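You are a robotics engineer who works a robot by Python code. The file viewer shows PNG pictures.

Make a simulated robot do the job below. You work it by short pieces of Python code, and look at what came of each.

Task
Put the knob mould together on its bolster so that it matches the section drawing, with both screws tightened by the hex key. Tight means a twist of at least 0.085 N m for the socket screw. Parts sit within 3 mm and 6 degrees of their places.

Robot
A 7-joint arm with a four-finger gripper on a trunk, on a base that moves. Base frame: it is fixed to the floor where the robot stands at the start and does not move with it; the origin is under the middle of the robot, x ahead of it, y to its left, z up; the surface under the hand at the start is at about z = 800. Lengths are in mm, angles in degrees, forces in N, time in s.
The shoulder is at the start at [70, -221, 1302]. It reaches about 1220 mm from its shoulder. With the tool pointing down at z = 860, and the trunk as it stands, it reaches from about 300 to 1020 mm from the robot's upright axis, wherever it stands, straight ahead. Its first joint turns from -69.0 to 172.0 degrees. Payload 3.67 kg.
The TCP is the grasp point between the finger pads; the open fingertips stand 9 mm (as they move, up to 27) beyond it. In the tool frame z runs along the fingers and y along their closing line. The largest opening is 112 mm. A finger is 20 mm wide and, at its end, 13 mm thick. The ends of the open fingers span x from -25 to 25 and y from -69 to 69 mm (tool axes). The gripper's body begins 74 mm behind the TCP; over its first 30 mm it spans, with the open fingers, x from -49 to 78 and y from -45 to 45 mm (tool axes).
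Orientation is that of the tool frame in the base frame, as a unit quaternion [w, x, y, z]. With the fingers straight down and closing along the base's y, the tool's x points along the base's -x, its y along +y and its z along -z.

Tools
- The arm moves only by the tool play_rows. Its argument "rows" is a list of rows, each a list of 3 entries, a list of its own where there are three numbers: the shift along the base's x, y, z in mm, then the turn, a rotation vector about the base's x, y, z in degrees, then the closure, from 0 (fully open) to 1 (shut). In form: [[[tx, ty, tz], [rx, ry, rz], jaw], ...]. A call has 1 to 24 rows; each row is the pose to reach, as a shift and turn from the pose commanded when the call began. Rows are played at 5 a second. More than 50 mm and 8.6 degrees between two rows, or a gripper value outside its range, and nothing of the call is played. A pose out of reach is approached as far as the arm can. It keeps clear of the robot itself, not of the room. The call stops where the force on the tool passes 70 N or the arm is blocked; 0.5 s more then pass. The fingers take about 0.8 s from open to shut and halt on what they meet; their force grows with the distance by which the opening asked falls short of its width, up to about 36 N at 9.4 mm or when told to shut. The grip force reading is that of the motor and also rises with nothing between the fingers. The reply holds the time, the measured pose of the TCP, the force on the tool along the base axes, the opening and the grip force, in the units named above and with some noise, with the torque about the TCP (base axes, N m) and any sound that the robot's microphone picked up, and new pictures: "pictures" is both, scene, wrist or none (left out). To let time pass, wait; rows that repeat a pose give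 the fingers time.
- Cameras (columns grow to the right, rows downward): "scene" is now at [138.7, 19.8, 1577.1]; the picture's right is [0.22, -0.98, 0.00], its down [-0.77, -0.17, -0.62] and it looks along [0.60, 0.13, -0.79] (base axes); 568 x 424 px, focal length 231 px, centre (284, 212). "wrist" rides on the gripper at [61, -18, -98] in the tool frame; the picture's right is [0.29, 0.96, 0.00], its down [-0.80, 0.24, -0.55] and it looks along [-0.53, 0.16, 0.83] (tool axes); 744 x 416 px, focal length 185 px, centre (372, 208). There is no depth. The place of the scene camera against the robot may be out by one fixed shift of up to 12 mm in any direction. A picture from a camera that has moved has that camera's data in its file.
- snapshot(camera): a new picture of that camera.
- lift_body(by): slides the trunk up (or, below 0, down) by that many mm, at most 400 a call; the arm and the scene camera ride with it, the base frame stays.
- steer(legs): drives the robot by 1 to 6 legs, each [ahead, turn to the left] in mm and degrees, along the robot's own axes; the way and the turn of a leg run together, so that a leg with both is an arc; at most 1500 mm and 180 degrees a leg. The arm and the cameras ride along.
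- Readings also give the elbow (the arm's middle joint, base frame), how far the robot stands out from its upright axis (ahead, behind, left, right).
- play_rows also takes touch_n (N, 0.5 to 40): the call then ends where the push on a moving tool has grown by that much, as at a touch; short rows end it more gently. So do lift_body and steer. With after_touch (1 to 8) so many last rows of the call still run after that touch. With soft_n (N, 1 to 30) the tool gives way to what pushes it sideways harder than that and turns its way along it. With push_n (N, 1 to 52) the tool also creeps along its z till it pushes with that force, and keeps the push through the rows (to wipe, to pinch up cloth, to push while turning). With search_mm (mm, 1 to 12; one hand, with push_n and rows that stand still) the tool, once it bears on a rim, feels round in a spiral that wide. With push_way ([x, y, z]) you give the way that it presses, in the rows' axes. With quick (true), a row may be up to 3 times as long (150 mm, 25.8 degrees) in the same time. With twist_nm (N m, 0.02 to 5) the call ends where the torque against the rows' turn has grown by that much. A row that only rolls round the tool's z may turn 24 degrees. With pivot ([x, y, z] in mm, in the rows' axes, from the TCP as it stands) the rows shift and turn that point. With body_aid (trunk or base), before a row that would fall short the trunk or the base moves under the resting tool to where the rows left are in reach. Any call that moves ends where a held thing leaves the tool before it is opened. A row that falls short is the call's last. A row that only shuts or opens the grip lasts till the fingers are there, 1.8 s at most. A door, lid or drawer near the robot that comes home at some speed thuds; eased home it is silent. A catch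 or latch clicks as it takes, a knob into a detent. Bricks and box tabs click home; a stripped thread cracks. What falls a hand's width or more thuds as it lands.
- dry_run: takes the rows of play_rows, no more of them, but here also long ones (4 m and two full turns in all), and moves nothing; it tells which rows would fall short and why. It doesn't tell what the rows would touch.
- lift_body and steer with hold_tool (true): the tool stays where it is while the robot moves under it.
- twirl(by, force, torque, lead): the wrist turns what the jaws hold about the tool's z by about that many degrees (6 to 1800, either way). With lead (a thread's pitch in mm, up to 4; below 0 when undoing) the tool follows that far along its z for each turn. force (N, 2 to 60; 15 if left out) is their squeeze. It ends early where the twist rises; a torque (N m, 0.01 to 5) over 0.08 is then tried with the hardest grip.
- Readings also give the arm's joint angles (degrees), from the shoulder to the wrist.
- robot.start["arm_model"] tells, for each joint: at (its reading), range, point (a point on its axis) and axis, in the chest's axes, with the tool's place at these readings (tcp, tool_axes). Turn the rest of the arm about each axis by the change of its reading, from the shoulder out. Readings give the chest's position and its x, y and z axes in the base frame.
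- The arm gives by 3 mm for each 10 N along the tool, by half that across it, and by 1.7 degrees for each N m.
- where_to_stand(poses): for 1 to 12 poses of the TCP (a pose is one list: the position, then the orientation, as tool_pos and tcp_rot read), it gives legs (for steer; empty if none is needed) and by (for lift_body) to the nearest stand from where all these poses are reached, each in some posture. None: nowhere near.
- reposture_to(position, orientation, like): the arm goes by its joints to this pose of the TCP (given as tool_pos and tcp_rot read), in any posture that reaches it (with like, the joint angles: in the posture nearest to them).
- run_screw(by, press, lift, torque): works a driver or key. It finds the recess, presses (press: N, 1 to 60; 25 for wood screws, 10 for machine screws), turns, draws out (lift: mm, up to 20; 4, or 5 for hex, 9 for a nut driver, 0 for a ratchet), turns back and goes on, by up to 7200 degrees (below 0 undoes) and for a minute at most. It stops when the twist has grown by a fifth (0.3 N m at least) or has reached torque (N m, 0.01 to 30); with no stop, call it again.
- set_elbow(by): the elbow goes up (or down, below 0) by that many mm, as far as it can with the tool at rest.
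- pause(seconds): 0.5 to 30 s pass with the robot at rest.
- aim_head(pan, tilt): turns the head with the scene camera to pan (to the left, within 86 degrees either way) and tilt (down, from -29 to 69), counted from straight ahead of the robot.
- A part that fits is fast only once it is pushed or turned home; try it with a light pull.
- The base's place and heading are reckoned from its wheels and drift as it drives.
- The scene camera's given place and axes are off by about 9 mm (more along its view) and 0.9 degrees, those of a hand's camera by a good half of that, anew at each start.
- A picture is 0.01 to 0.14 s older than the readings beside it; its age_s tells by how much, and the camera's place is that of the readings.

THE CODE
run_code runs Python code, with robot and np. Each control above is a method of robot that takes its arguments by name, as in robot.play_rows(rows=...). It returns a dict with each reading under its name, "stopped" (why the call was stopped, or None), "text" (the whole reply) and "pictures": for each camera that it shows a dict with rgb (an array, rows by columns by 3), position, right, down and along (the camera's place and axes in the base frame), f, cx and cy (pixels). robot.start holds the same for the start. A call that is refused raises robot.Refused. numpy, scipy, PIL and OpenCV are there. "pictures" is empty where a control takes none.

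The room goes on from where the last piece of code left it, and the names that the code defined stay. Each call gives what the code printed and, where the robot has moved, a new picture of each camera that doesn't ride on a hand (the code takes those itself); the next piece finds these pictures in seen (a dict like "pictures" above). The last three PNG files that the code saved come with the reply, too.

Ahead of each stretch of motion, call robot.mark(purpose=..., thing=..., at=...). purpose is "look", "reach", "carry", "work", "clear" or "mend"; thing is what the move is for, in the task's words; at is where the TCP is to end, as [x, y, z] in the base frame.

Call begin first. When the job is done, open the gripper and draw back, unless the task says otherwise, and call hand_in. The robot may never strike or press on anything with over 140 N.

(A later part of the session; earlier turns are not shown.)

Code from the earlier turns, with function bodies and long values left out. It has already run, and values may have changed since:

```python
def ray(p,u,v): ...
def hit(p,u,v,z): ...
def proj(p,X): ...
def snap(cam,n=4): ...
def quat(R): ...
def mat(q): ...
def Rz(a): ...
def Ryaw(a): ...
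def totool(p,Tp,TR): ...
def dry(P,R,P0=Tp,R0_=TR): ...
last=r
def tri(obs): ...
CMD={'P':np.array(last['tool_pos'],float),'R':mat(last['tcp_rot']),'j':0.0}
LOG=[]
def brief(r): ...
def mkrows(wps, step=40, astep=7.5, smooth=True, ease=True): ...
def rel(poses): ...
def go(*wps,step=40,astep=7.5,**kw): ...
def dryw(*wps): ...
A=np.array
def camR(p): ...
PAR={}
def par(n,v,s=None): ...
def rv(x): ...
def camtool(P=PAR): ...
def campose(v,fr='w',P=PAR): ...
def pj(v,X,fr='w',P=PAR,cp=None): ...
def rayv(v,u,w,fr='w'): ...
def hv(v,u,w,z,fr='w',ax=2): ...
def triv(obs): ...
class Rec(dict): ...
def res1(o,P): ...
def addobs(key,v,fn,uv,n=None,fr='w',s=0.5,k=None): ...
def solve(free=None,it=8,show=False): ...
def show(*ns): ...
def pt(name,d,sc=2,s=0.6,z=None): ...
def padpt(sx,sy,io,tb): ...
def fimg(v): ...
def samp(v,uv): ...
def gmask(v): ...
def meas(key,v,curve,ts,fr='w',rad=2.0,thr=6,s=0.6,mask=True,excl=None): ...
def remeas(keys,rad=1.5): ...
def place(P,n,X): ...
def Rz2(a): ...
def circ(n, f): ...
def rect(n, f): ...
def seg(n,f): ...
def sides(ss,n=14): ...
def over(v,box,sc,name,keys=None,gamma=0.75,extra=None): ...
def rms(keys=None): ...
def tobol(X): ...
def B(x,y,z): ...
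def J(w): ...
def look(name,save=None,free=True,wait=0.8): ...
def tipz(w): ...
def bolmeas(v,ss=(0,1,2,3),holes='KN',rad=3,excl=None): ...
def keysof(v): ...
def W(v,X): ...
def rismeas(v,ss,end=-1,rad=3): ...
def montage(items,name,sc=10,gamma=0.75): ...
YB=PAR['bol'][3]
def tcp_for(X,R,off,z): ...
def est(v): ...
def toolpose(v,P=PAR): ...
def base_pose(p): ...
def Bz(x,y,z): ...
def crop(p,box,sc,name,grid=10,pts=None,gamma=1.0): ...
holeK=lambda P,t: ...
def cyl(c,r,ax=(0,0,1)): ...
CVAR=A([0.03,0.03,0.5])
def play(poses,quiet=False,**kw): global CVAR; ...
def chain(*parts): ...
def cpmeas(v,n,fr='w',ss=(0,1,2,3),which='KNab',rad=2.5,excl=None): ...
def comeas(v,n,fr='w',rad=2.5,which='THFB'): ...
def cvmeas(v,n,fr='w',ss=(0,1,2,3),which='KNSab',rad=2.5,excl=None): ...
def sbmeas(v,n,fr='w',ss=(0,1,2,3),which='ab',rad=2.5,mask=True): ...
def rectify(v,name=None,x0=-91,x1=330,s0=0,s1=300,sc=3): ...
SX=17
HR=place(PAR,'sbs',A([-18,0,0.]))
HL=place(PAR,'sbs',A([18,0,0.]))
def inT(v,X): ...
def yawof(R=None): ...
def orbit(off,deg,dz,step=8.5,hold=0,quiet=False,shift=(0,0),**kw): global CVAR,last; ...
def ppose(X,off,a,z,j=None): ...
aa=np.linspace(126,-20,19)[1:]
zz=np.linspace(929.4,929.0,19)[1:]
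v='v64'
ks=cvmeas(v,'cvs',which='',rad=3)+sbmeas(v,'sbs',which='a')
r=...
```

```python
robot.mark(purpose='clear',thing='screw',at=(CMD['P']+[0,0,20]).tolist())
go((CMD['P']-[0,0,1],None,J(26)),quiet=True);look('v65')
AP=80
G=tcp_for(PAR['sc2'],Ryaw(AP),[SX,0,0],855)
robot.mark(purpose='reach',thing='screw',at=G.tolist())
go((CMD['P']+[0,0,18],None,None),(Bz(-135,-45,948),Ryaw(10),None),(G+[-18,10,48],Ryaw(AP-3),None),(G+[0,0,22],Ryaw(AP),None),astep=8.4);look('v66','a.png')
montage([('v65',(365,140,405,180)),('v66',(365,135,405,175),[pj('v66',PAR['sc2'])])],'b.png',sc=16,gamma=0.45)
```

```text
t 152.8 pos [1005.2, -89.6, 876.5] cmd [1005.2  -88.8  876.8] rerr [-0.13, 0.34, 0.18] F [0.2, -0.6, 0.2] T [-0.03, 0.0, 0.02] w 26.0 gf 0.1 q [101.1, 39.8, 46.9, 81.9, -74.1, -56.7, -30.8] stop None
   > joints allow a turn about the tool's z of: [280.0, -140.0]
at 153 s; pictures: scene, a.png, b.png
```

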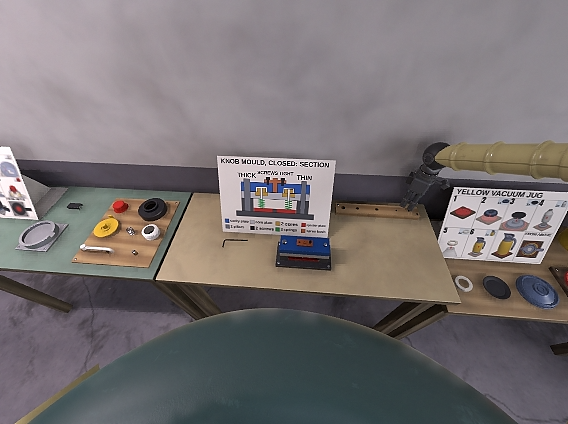

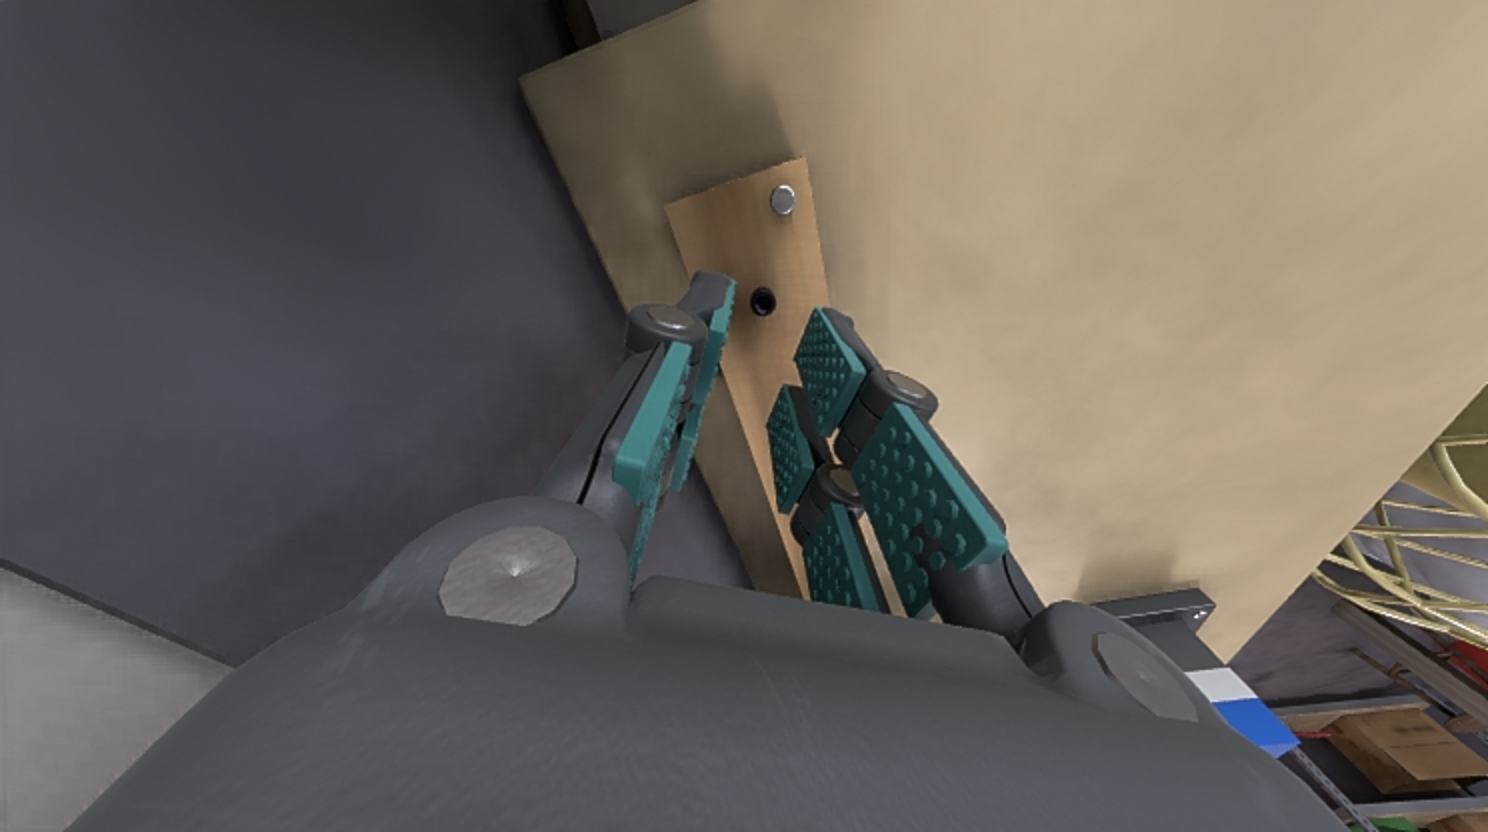

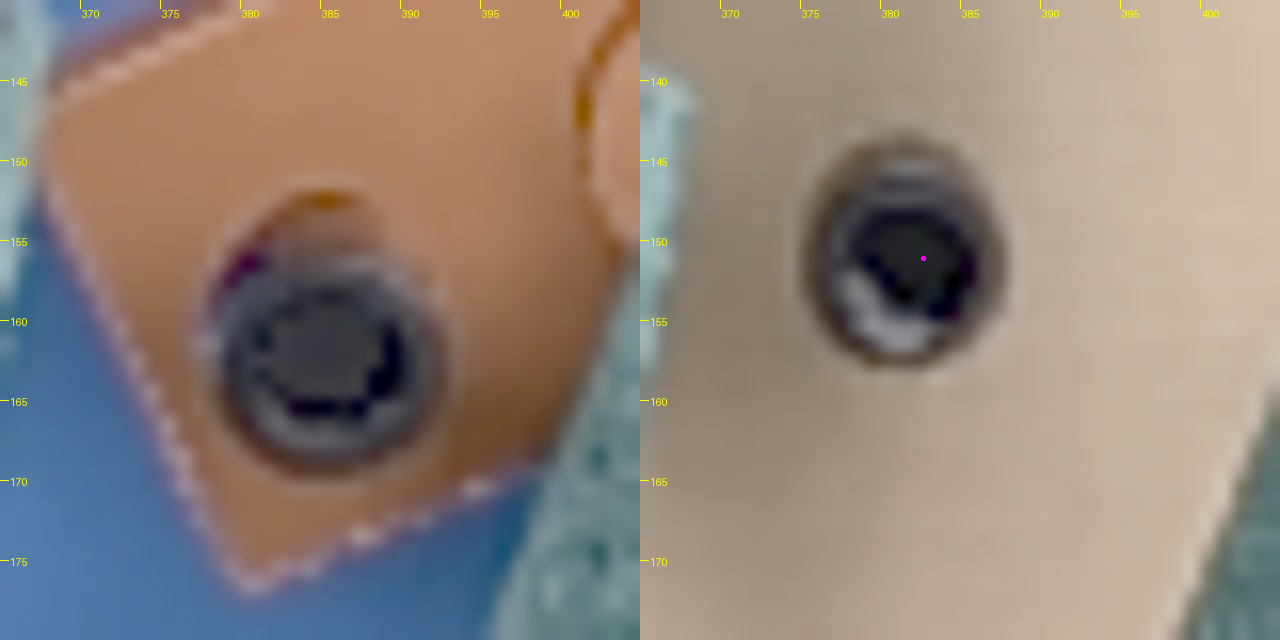

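```python
x=hv('v66',381.4,151.8,toolpose('v66')[0][2]-831.9,'t');print(x)
G=CMD['P']+CMD['R']@A([x[0]-SX,x[1],0]);G[2]=852.2
go((G,None,None),step=14,quiet=True); r=go((None,None,J(3)));look('v67')
A0=235;T=tcp_for(HL,Ryaw(A0),[16.3,0,0],930.5)
robot.mark(purpose='carry',thing='screw',at=T.tolist())
if 8.5<r['grip_width']<11.5:
    play(chain(([(G+[0,0,22],None,None)],dict(step=11,ease=False)),([(G+[-14,8,45],Ryaw(AP+6),None),(Bz(-170,-70,950),Ryaw(170),None),(Bz(-30,-2,966),Ryaw(222),None),(T+[0,0,28],Ryaw(A0),None),(T+[0,0,13],None,None)],dict(astep=8.4))));look('v68','a.png')
    v='v68';ks=cvmeas(v,'cvs',which='',rad=3)+sbmeas(v,'sbs',which='',ss=(0,));solve(['@'+v]);remeas(ks,1.3);solve(['@'+v]);est(v);rms(ks)
    print('hole in tool',inT(v,HL))
    montage([(v,(365,130,405,180),list(pj(v,cyl(HL,3.35)))),(v,(365,130,405,180)),('v67',(365,130,405,180),[pj('v60',[SX,0,20.3],'t')])],'b.png',sc=14,gamma=0.45)
```

```text
[15.5 -0.7 44.9]
t 154.7 pos [1006.3, -87.4, 851.9] cmd [1006.1  -87.4  852.1] rerr [-0.13, 0.34, 0.02] F [0.0, 0.1, 0.5] T [-0.01, 0.02, -0.01] w 10.1 gf 25.2 q [98.8, 39.0, 47.2, 80.4, -74.5, -55.4, -30.9] stop None
   > mean force: [-0.04, -0.24, -0.01]
   > joints allow a turn about the tool's z of: [280.0, -140.0]
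t 159.8 pos [605.8, 201.8, 943.6] cmd [606.1 202.7 943.5] rerr [0.05, 0.15, -0.23] F [0.2, 0.6, 0.3] T [-0.01, -0.03, 0.05] w 10.1 gf 25.1 q [105.7, 18.6, 56.6, 121.7, -91.4, -58.3, -120.4] stop None
   > joints allow a turn about the tool's z of: [290.0, -50.0]
v68 tp [-0.3 -0.9  0.1] [0.05, 0.15, -0.23] cam [ 0.7 -0.1  0.3] [0.09, -0.01, -0.28] fit [ 0.4 -1.1  0.3] [0.0, 0.01, -0.04]
{('cvsR', 'v68'): (32, -0.03, 0.15), ('sbsR', 'v68'): (5, -0.51, 0.56)}
hole in tool [17.2 -1.  45.5]
at 160 s; pictures: scene, a.png, b.png
```

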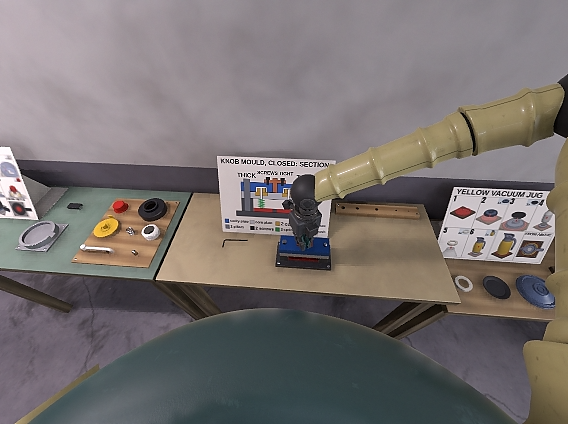

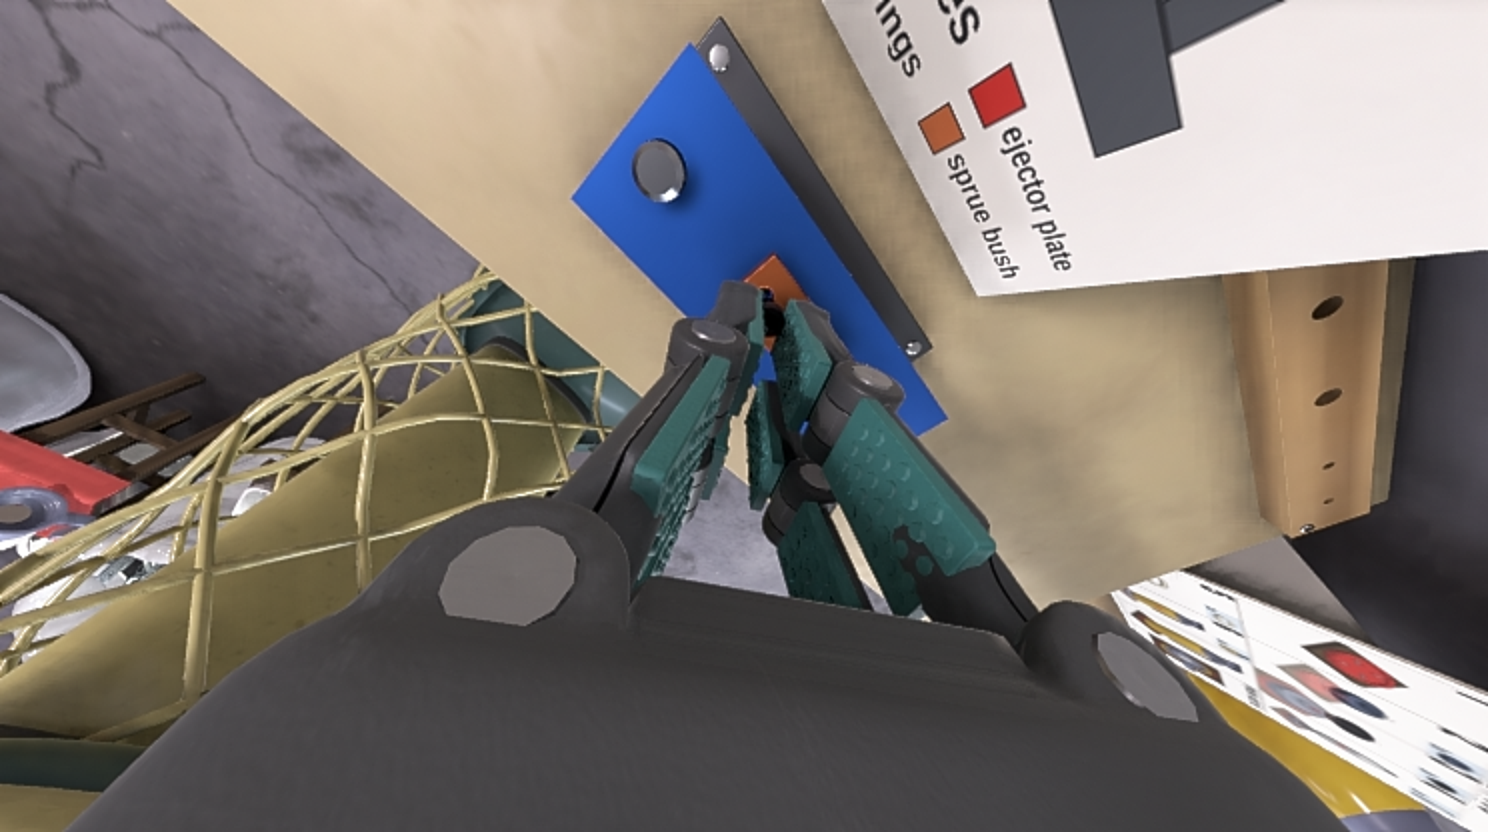

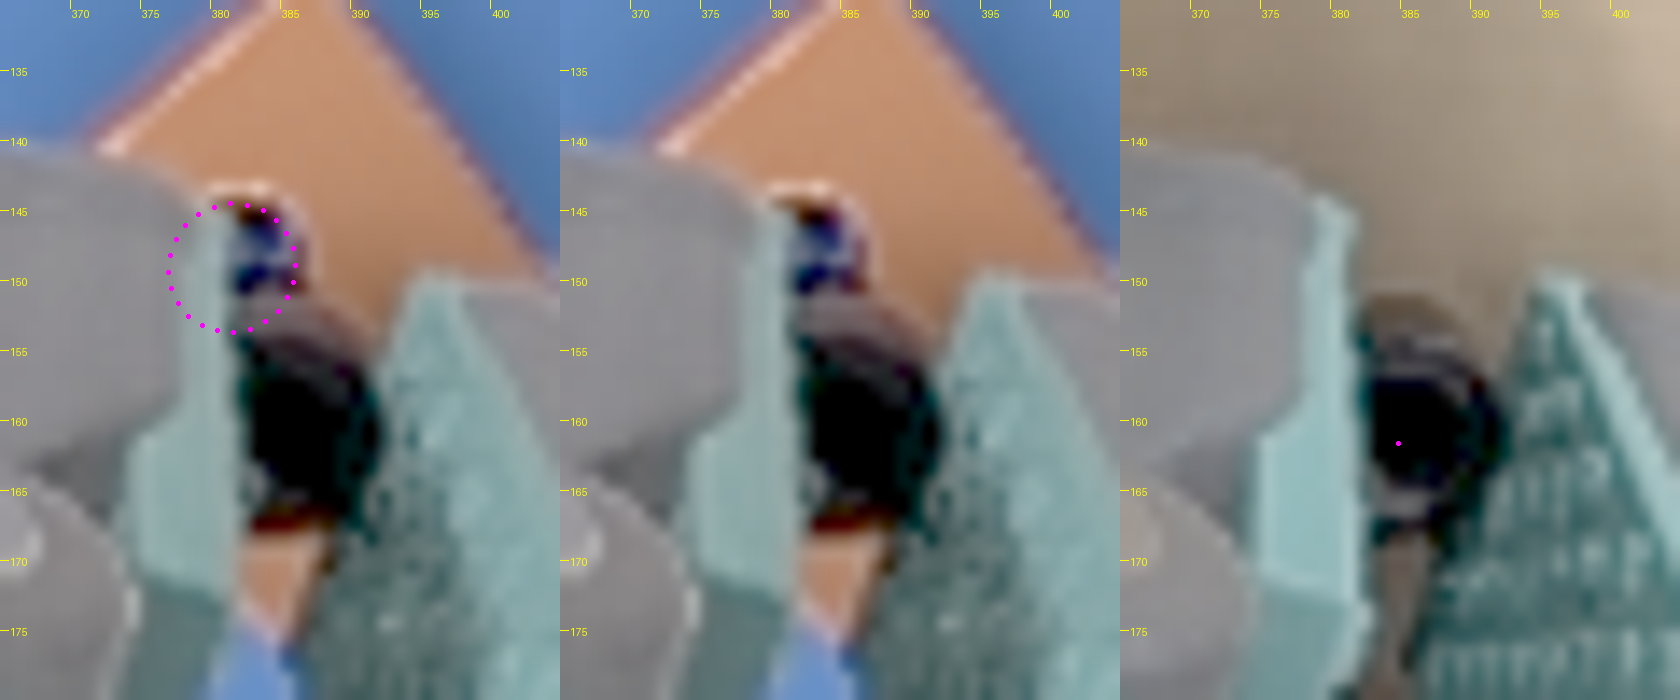

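```python
T=CMD['P']+CMD['R']@A([0.3,-0.65,0])
r=go(([T[0],T[1],941.5],None,None),([T[0],T[1],924],None,None),step=2,touch_n=4);look('v69',free=False)
v='v69';ks=cvmeas(v,'cvs',which='',rad=3);solve(['@'+v]);remeas(ks,1.3);solve(['@'+v]);est(v);print('hole in tool',inT(v,HL))
montage([('v68',(365,130,405,180)),(v,(365,130,405,180))],'b.png',sc=14,gamma=0.45)
```

```text
t 162.3 pos [605.6, 202.7, 931.0] cmd [605.8 203.3 931. ] rerr [0.1, 0.05, -0.23] F [0.1, 0.5, 1.5] T [0.01, -0.02, 0.01] w 10.1 gf 24.6 q [105.1, 18.0, 55.5, 121.3, -92.6, -57.3, -119.8] stop stopped in row 10: the force on the tool changed by as much as was asked; the commanded pose now lies on the row's line, as far along as the tool got
   > joints allow a turn about the tool's z of: [290.0, -50.0]
   > stopped in row 10: the force on the tool changed by as much as was asked; the commanded pose now lies on the row's line, as far along as the tool got
v69 tp [-0.2 -0.6  0. ] [0.1, 0.05, -0.23] cam [ 0.8 -1.4 -0.2] [0.17, 0.02, -0.22] fit [ 0.1 -1.1 -0.2] [0.08, 0.03, -0.08]
hole in tool [17.  -0.1 32.5]
at 162 s; pictures: scene, b.png
```

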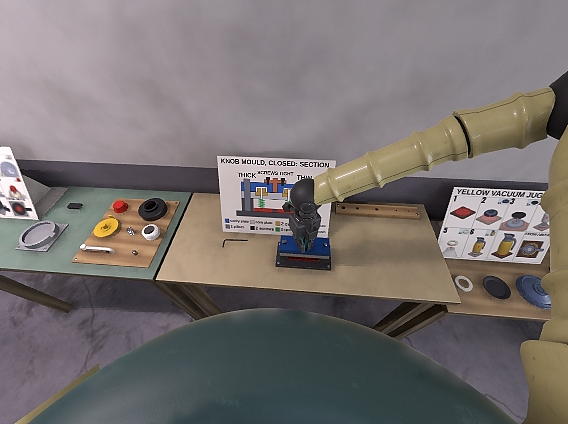

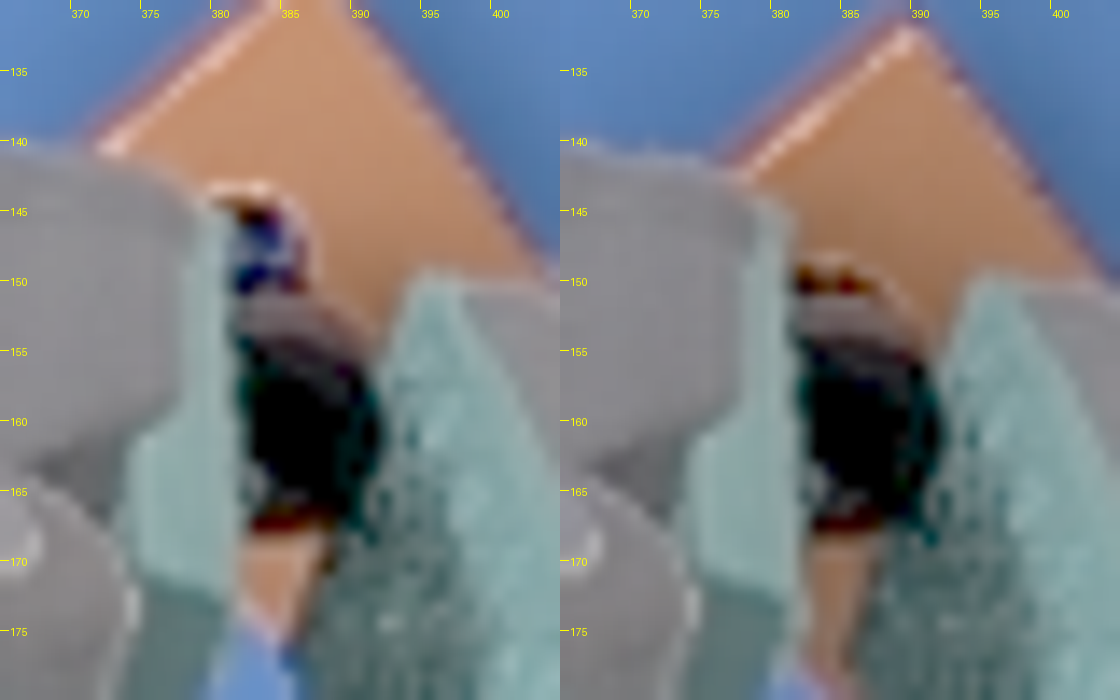

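```python
XL=CMD['P']+CMD['R']@A([17,0,0]);print(XL-HL)
robot.mark(purpose='work',thing='screw',at=tcp_for(XL,Ryaw(-10),[17,0,0],929.6).tolist())
aa=np.linspace(235,-10,31)[1:];zz=np.linspace(930.3,929.6,31)[1:]
ps=[ppose(XL,[17,0,0],a,z) for a,z in zip(aa,zz)]
r=play(ps[:15],twist_nm=0.3)
if not r['stopped']: r=play(ps[15:],twist_nm=0.3)
look('v70',free=False)
v='v70';ks=cvmeas(v,'cvs',which='',rad=3);solve(['@'+v]);remeas(ks,1.3);solve(['@'+v]);est(v);print('hole in tool',inT(v,HL))
if not r['stopped']:
    P=CMD['P']+[0,0,2.5];r=play([(P,CMD['R'],CMD['j'])]*2)
montage([('v33',(480,50,570,200)),('v34',(520,20,640,220))],'b.png',sc=6,gamma=0.5)
```

```text
[-0.   1.  32.7]
t 165.7 pos [608.4, 232.5, 928.8] cmd [609.  232.9 930. ] rerr [-0.38, 0.25, -0.07] F [0.5, 2.0, 0.2] T [0.02, -0.01, -0.04] w 10.1 gf 24.8 q [102.7, 16.1, 58.5, 117.9, -91.5, -59.8, 1.5] stop None
   > joints allow a turn about the tool's z of: [170.0, -170.0]
t 169.5 pos [632.3, 213.5, 930.3] cmd [632.3 214.2 929.6] rerr [0.08, -0.35, 0.36] F [4.1, -0.4, 4.3] T [-0.15, -0.12, 0.11] w 9.7 gf 24.6 q [101.9, 19.6, 59.0, 117.8, -92.6, -61.2, 120.9] stop None
   > joints allow a turn about the tool's z of: [50.0, -290.0]
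v70 tp [ 0.  -0.7  0.7] [0.08, -0.35, 0.36] cam [ 1.  -1.2  0.7] [0.03, -0.22, 0.24] fit [ 1.3 -0.7  0.3] [0.01, -0.28, 0.46]
hole in tool [18.3 -0.4 31.6]
t 169.9 pos [632.2, 213.4, 930.3] cmd [632.3 214.2 932.1] rerr [0.21, -0.25, 0.24] F [3.7, 1.3, -0.7] T [-0.09, -0.16, 0.11] w 9.7 gf 24.6 q [101.9, 19.6, 59.0, 117.9, -92.6, -61.1, 121.0] stop None
   > joints allow a turn about the tool's z of: [50.0, -290.0]
at 170 s; pictures: scene, b.png
```

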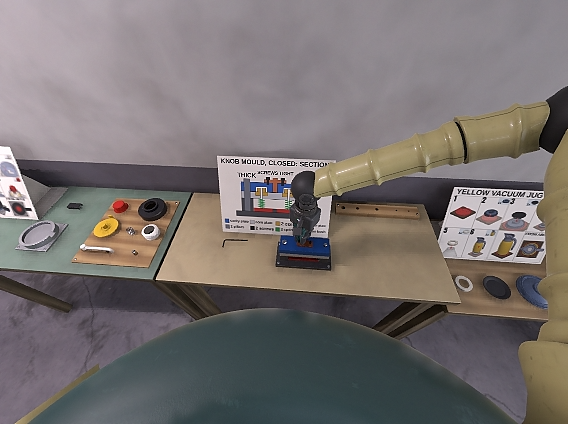

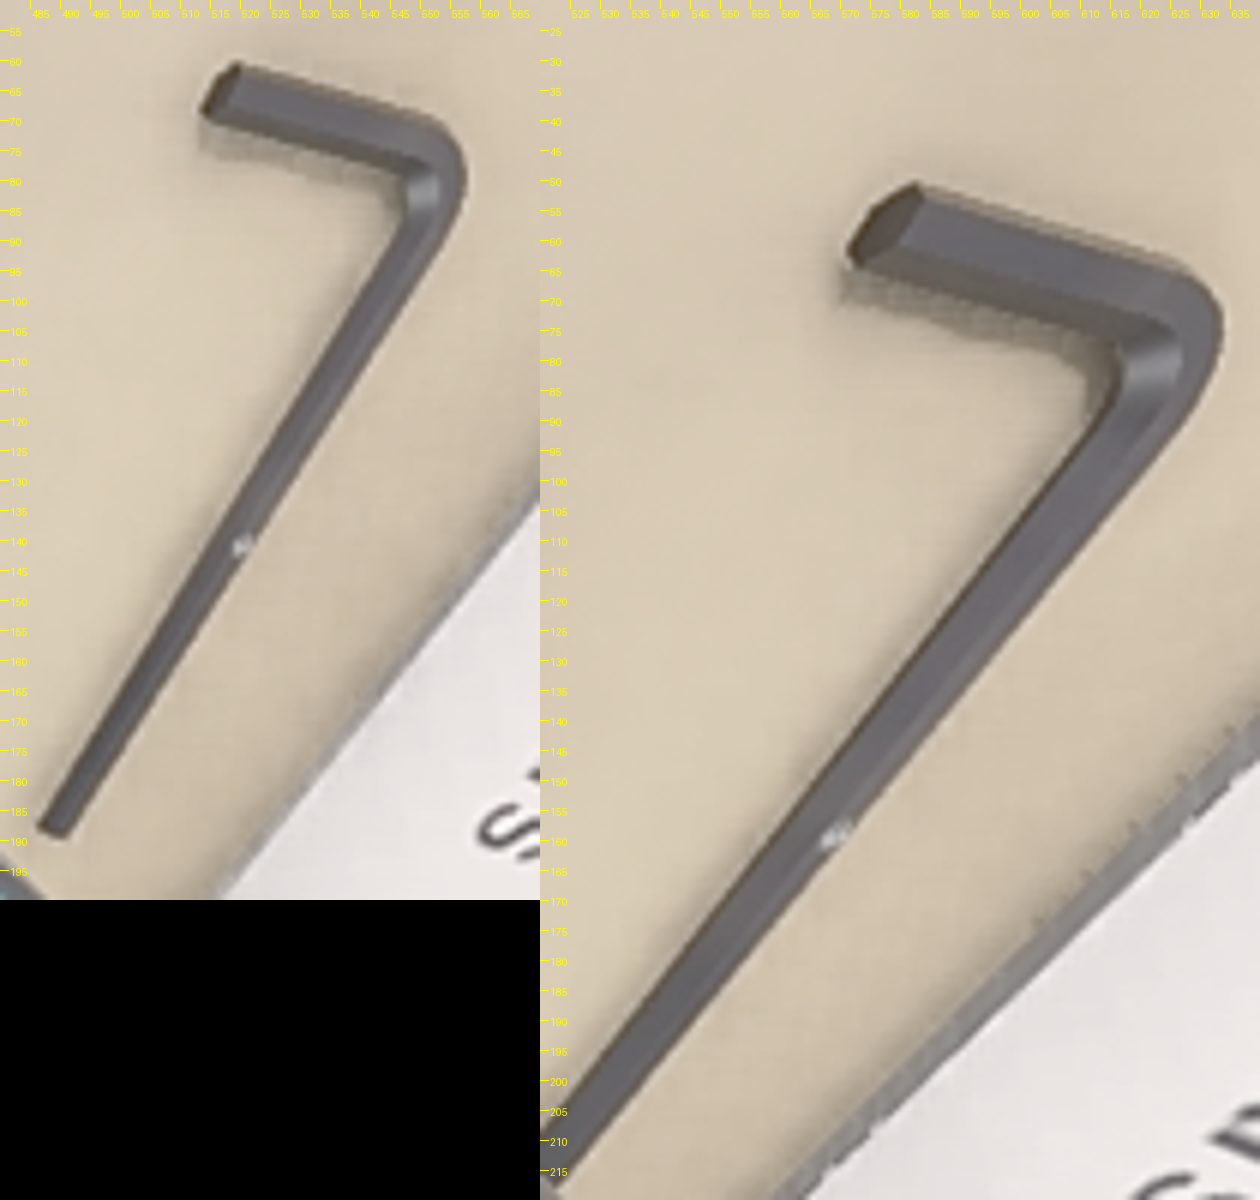

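```python
look('v71','a.png',free=False)
v='v71';ks=cvmeas(v,'cvs',which='',rad=3);solve(['@'+v]);remeas(ks,1.3);solve(['@'+v]);est(v)
print('first screw in tool',inT(v,HR+[0,0,11.3]),'hole',inT(v,HL))
montage([(v,(300,115,430,215),list(pj(v,cyl(HR+[0,0,11.3],5))))],'b.png',sc=10,gamma=0.5)
S=snap('scene',6);crop(S,(280,200,340,270),14,'c.png',gamma=0.6)
```

```text
v71 tp [-0.1 -0.8 -1.8] [0.21, -0.25, 0.24] cam [ 0.9 -1.3 -1.8] [0.04, -0.2, 0.13] fit [ 1.1 -0.9 -2.1] [0.07, -0.23, 0.41]
first screw in tool [ -1.4 -30.4  20.3] hole [18.1 -0.2 31.6]
at 170 s; pictures: a.png, b.png, c.png
```

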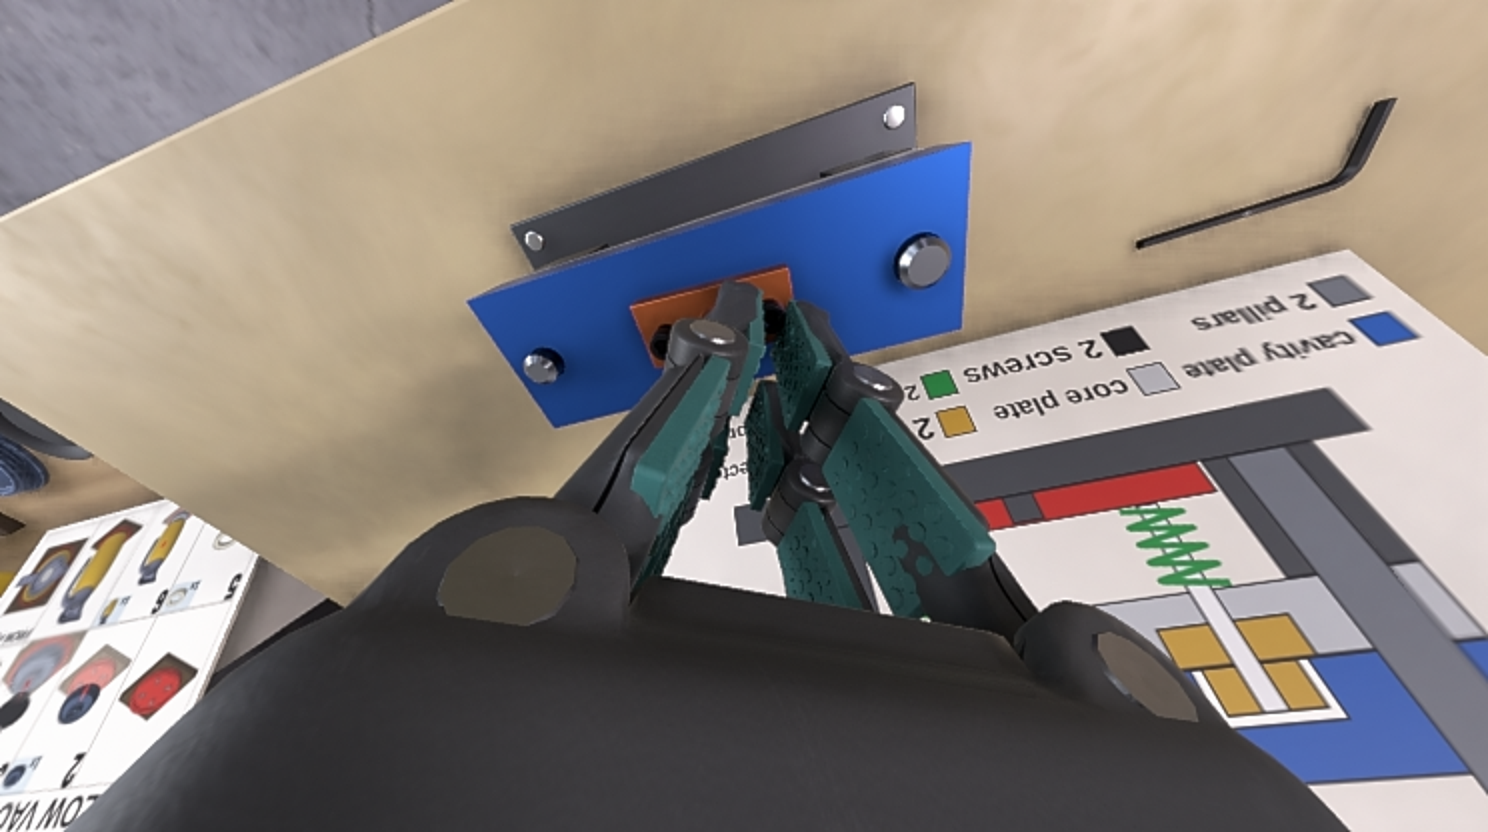

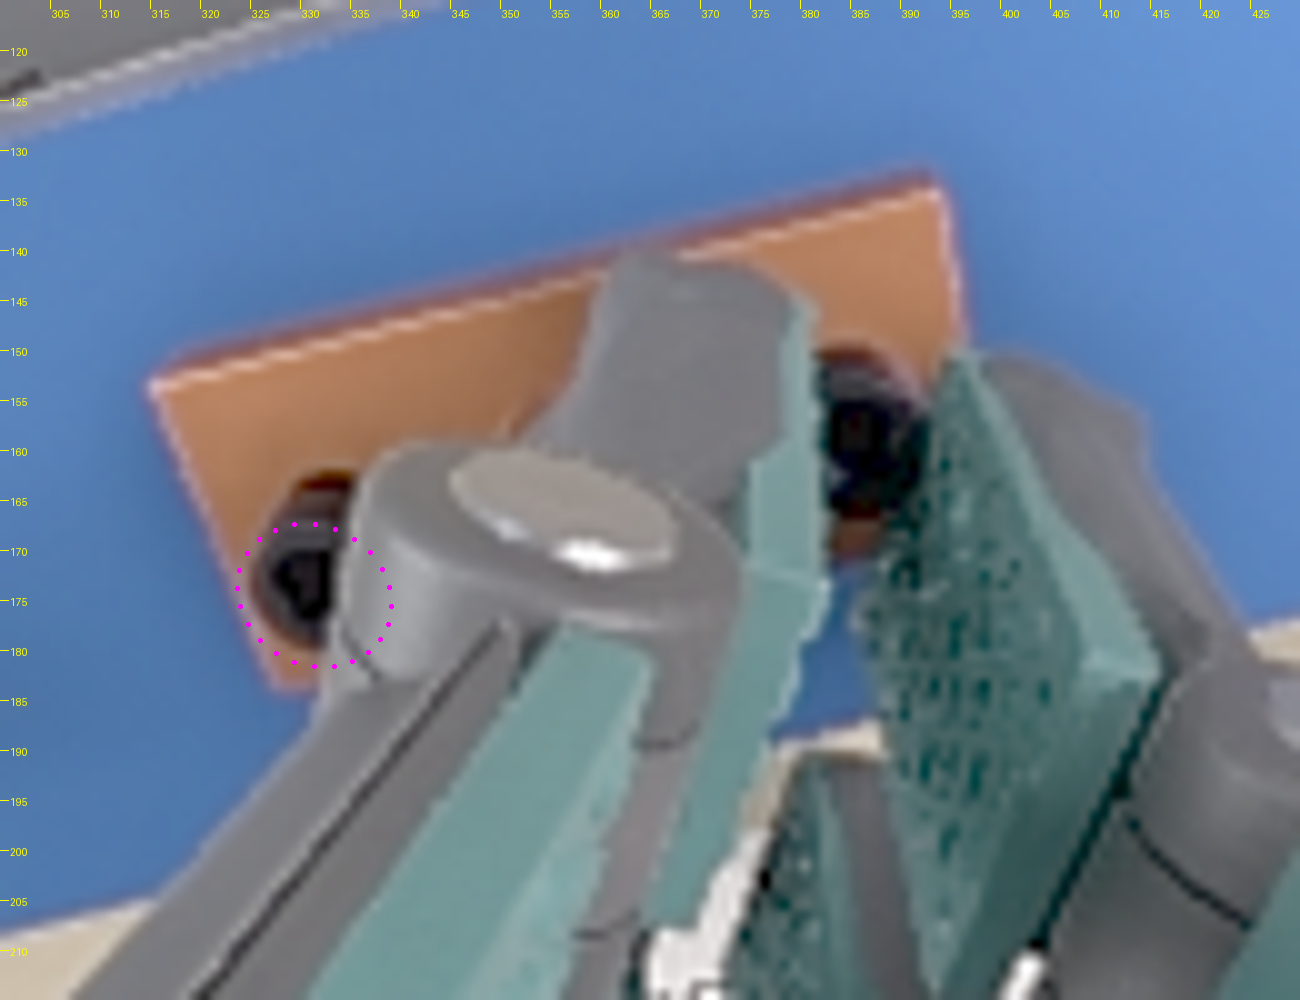

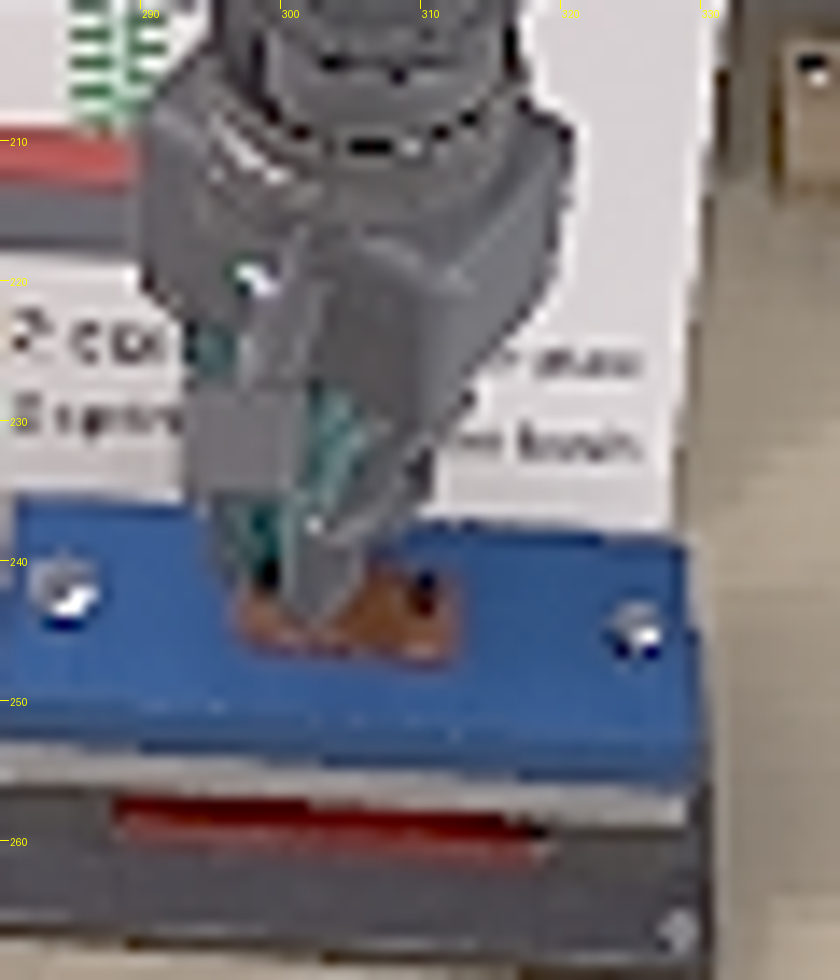

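```python
robot.mark(purpose='mend',thing='screw',at=tcp_for(XL,Ryaw(10),[18,0,0],930.6).tolist())
r=play([ppose(XL,[17.8,0,0],a,931.6) for a in(-3,4,10,10,10)],twist_nm=0.4)
```

```text
t 171.0 pos [634.1, 220.3, 930.3] cmd [633.  220.3 931.6] rerr [0.12, -0.1, -0.24] F [1.9, -2.3, 0.9] T [-0.15, -0.09, 0.04] w 10.0 gf 25.0 q [101.9, 18.9, 59.2, 117.2, -92.2, -61.1, 101.4] stop None
   > mean force: [0.54, -1.75, 0.73]
   > joints allow a turn about the tool's z of: [70.0, -270.0]
at 171 s; pictures: scene
```

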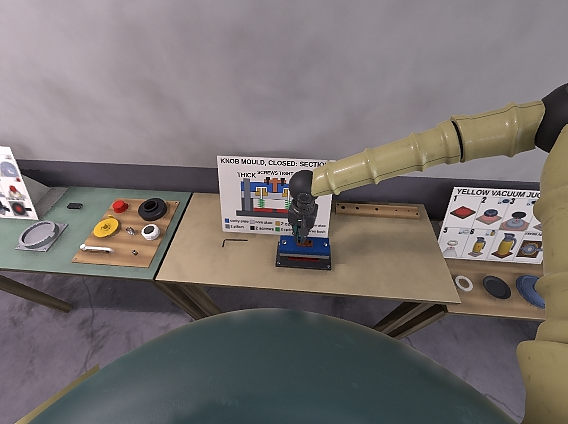

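```python
robot.mark(purpose='clear',thing='screw',at=(CMD['P']+[0,0,14]).tolist())
go((CMD['P']+[0,0,1],None,J(19)));look('v72')
go((CMD['P']+[0,0,9],None,None),(CMD['P']+[-1,2,14],None,J(26)));look('v73','a.png')
for v in('v72','v73','v65'):
    ks=cvmeas(v,'cvs',which='',rad=3);solve(['@'+v]);remeas(ks,1.3);solve(['@'+v]);est(v)
pts=lambda v:list(pj(v,cyl(HR+[0,0,11.3],5)))+list(pj(v,cyl(HL+[0,0,11.3],5)))
montage([('v72',(365,135,405,180),pts('v72')),('v73',(365,130,405,175),pts('v73')),('v65',(365,135,405,180),pts('v65'))],'b.png',sc=14,gamma=0.45)
```

```text
t 171.5 pos [632.5, 220.3, 932.0] cmd [633.  220.3 932.6] rerr [0.02, -0.23, -0.24] F [-0.4, 0.0, 0.0] T [0.02, -0.01, 0.04] w 18.5 gf 0.1 q [102.0, 18.9, 59.2, 117.2, -92.1, -61.1, 101.3] stop None
   > joints allow a turn about the tool's z of: [70.0, -270.0]
t 172.1 pos [632.1, 220.9, 945.7] cmd [632.  222.3 946.6] rerr [0.02, -0.23, -0.24] F [0.1, -0.2, 0.1] T [-0.03, -0.04, -0.01] w 25.8 gf 0.1 q [103.2, 19.0, 59.8, 117.7, -90.7, -61.5, 101.1] stop None
   > joints allow a turn about the tool's z of: [70.0, -270.0]
v72 tp [-0.5  0.  -0.6] [0.02, -0.23, -0.24] cam [-0.6 -0.4 -1.5] [0.08, -0.23, -0.24] fit [ 0.6  0.1 -1.5] [0.05, -0.17, -0.14]
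v73 tp [ 0.1 -1.4 -0.9] [0.02, -0.23, -0.24] cam [ 0.3 -0.9 -0.6] [0.1, -0.23, -0.26] fit [ 0.3 -0.6 -0.5] [0.03, -0.13, -0.18]
v65 tp [-0.5 -1.6  0.3] [0.09, -0.13, 0.08] cam [ 0.5 -0.5  0.5] [0.21, -0.08, 0.04] fit [0.9 0.  0.3] [0.11, -0.09, 0.21]
at 172 s; pictures: scene, a.png, b.png
```

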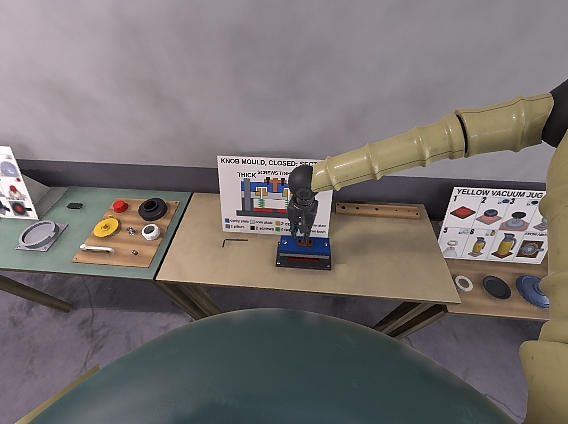

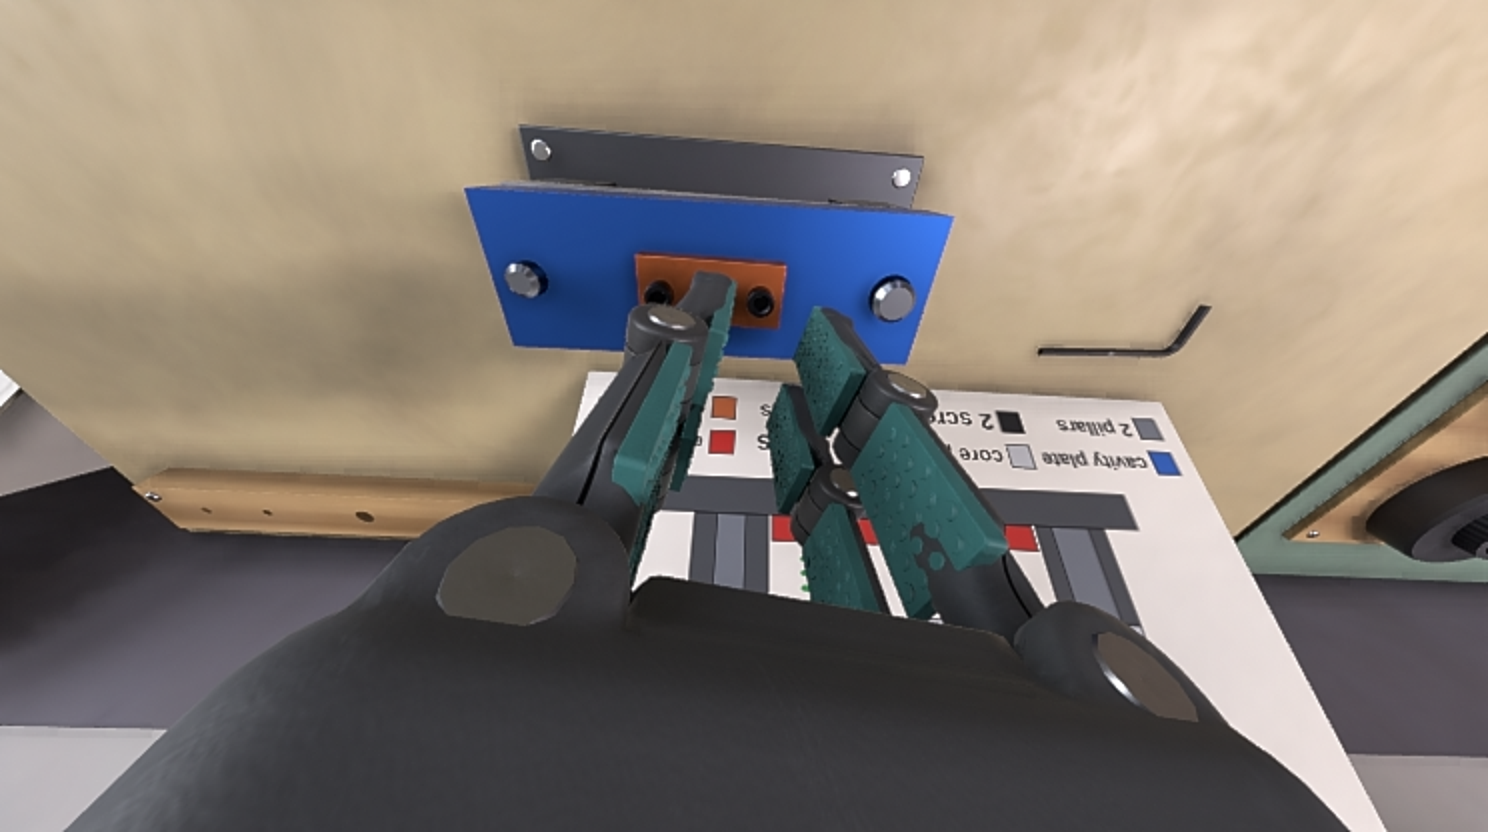

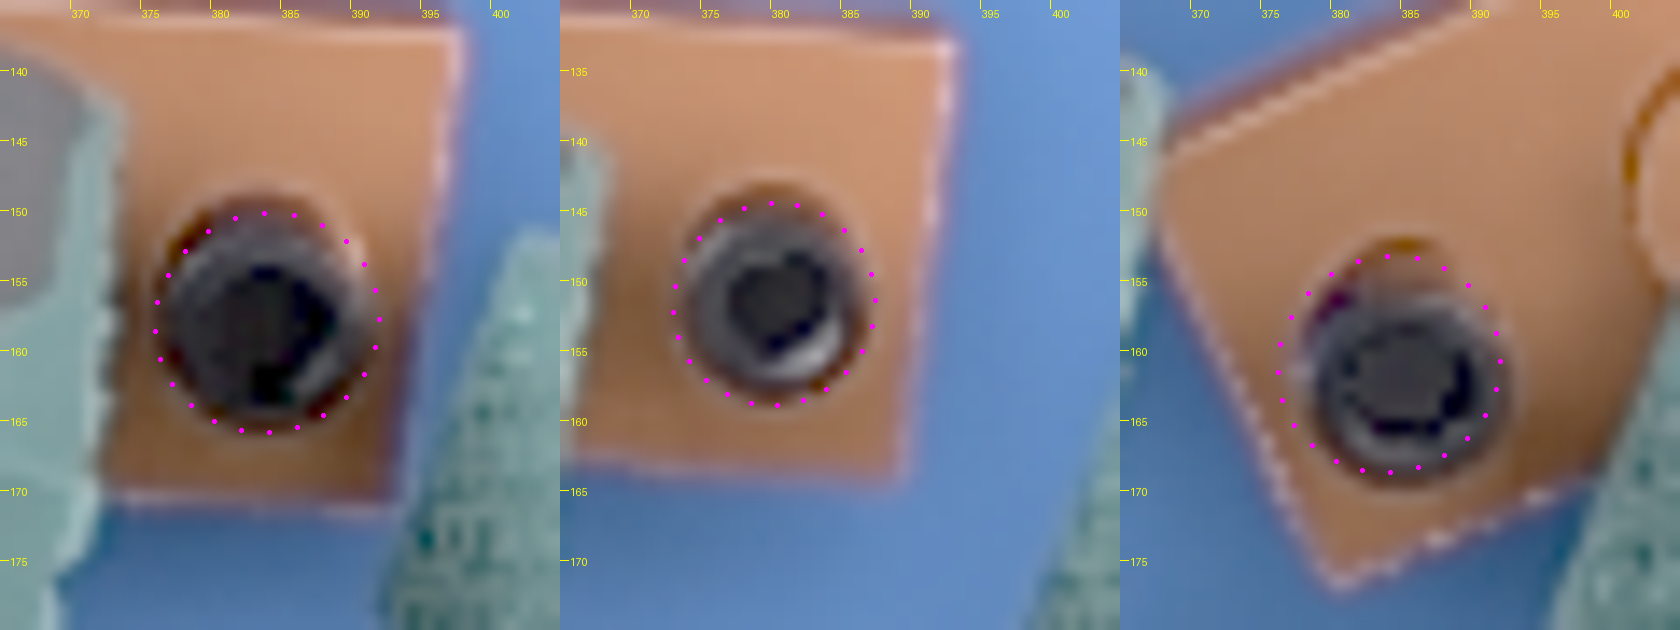

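```python
pt('kDot',dict(v33=(520.5,141),v34=(569.5,159),v71=(623.5,107),v73=(555.5,176.7)),sc=1,s=0.7)
pt('kS',dict(v33=(517,65.3),v34=(577.3,57.5),v71=(693,50),v73=(602.5,153.3)),sc=1,s=0.7)
pt('kL',dict(v33=(489,187.5),v71=(570,122.5),v73=(520,176),v2=(410.5,186.3)),sc=1,s=0.7)
solve(['kDot','kS','kL']);show('kDot','kS','kL')
d=PAR['kL']-PAR['kDot'];ka=np.degrees(np.arctan2(d[1],d[0]));u=d/np.linalg.norm(d);u[2]=0
C=PAR['kL']+u*((PAR['kS']-PAR['kL'])@u);print(ka,C,np.linalg.norm(PAR['kL']-C),np.linalg.norm(PAR['kS']-C))
# key frame: origin at the crossing of the two axes, +x along the long arm; the short arm runs along -y
par('key',[C[0],C[1],801.8,ka],[3,3,1,3]);par('keyD',[2.89],[.5])
def kline(n,v,arm,side,fr='w'):
    c=campose(v,fr)[0];q=PAR[n];cl=(c-q[:3])@Rz2(q[3])
    an=np.radians(np.arange(0,360,60.));vs=np.stack([np.cos(an),np.sin(an)],1)
    cc=cl[[1,2]] if arm=='L' else cl[[0,2]];nn=A([-cc[1],cc[0]])*side;vv=vs[(vs@nn).argmax()]
    if arm=='L': return seg(n,lambda P:([10,*(vv*P['keyD'][0])],[82,*(vv*P['keyD'][0])]))
    return seg(n,lambda P:([vv[0]*P['keyD'][0],-9,vv[1]*P['keyD'][0]],[vv[0]*P['keyD'][0],-27,vv[1]*P['keyD'][0]]))
ks=[]
for v in('v33','v34','v71','v73'):
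    for arm in'LS':
        for sd in(1,-1):
            k=('key%s%d'%(arm,sd),v);meas(k,v,kline('key',v,arm,sd),np.linspace(0,1,14 if arm=='L' else 6),rad=1.5,thr=20);ks.append(k)
solve(['key','keyD','@v34']);remeas(ks,1.2);solve(['key','keyD','@v34']);show('key','keyD');rms(ks)
for n in('kS','kL','kDot'): print(n,(PAR[n]-PAR['key'][:3])@Rz2(PAR['key'][3]))
print(tobol(PAR['key'][:3]),tobol(PAR['kL']))
ka=PAR['key'][3];G=place(PAR,'key',A([33,0,26.]))
print(dryw((G+[0,0,90],Ryaw(ka),0),(G,None,0),(Bz(65,20,920),Ryaw(YB-180),0)))
print(dryw((G+[0,0,120],Ryaw(150),0),(G+[0,0,90],Ryaw(ka),0),(G,None,0),(Bz(65,20,920),Ryaw(YB-180),0)))
print(dryw((G+[0,0,90],Ryaw(ka+180),0),(G,None,0),(Bz(65,20,920),Ryaw(YB),0)))
```

```text
kDot [564.47, 466.67, 803.86] +- [0.35, 0.34, 0.45]
kS [515.29, 492.71, 801.39] +- [0.25, 0.3, 0.4]
kL [585.12, 425.07, 800.1] +- [0.42, 0.58, 0.74]
-63.602645304218285 [544.6 506.6 800.1] 91.03682614311137 32.51209915596158
key [545.08, 506.85, 801.27, -64.43] +- [0.19, 0.13, 0.16, 0.18]
keyD [2.85] +- [0.04]
{('keyL1', 'v33'): (14, 0.54, 0.54), ('keyL-1', 'v33'): (14, 0.29, 0.29), ('keyS1', 'v33'): (6, -0.11, 0.16), ('keyS-1', 'v33'): (6, -0.09, 0.16), ('keyL1', 'v34'): (14, 0.07, 0.1), ('keyL-1', 'v34'): (14, -0.01, 0.08), ('keyS1', 'v34'): (6, -0.25, 0.29), ('keyS-1', 'v34'): (4, 0.19, 0.27), ('keyL1', 'v71'): (14, -0.5, 0.49), ('keyL-1', 'v71'): (14, -0.75, 0.74), ('keyS1', 'v71'): (6, 0.28, 0.31), ('keyS-1', 'v71'): (6, 0.07, 0.18), ('keyL1', 'v73'): (14, -0.05, 0.18), ('keyL-1', 'v73'): (14, -0.19, 0.27), ('keyS1', 'v73'): (6, 0.34, 0.34), ('keyS-1', 'v73'): (6, 0.06, 0.11)}
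kS [ -0.1 -33.    0.1]
kL [91.   0.8 -1.2]
kDot [44.6  0.2  2.6]
[312.6 -49.1   2.2] [221.6 -53.9   1. ]
every row is in reach
would fall short: row 2, 3, 4 (row 2: joint 7 at its end (1 is at the shoulder); short by 2.0 mm and 10.0 degrees; another posture of the arm reaches the last pose; with body_aid the robot looks for a place from which the rows are in reach)
every row is in reach
at 172 s; pictures: scene
```

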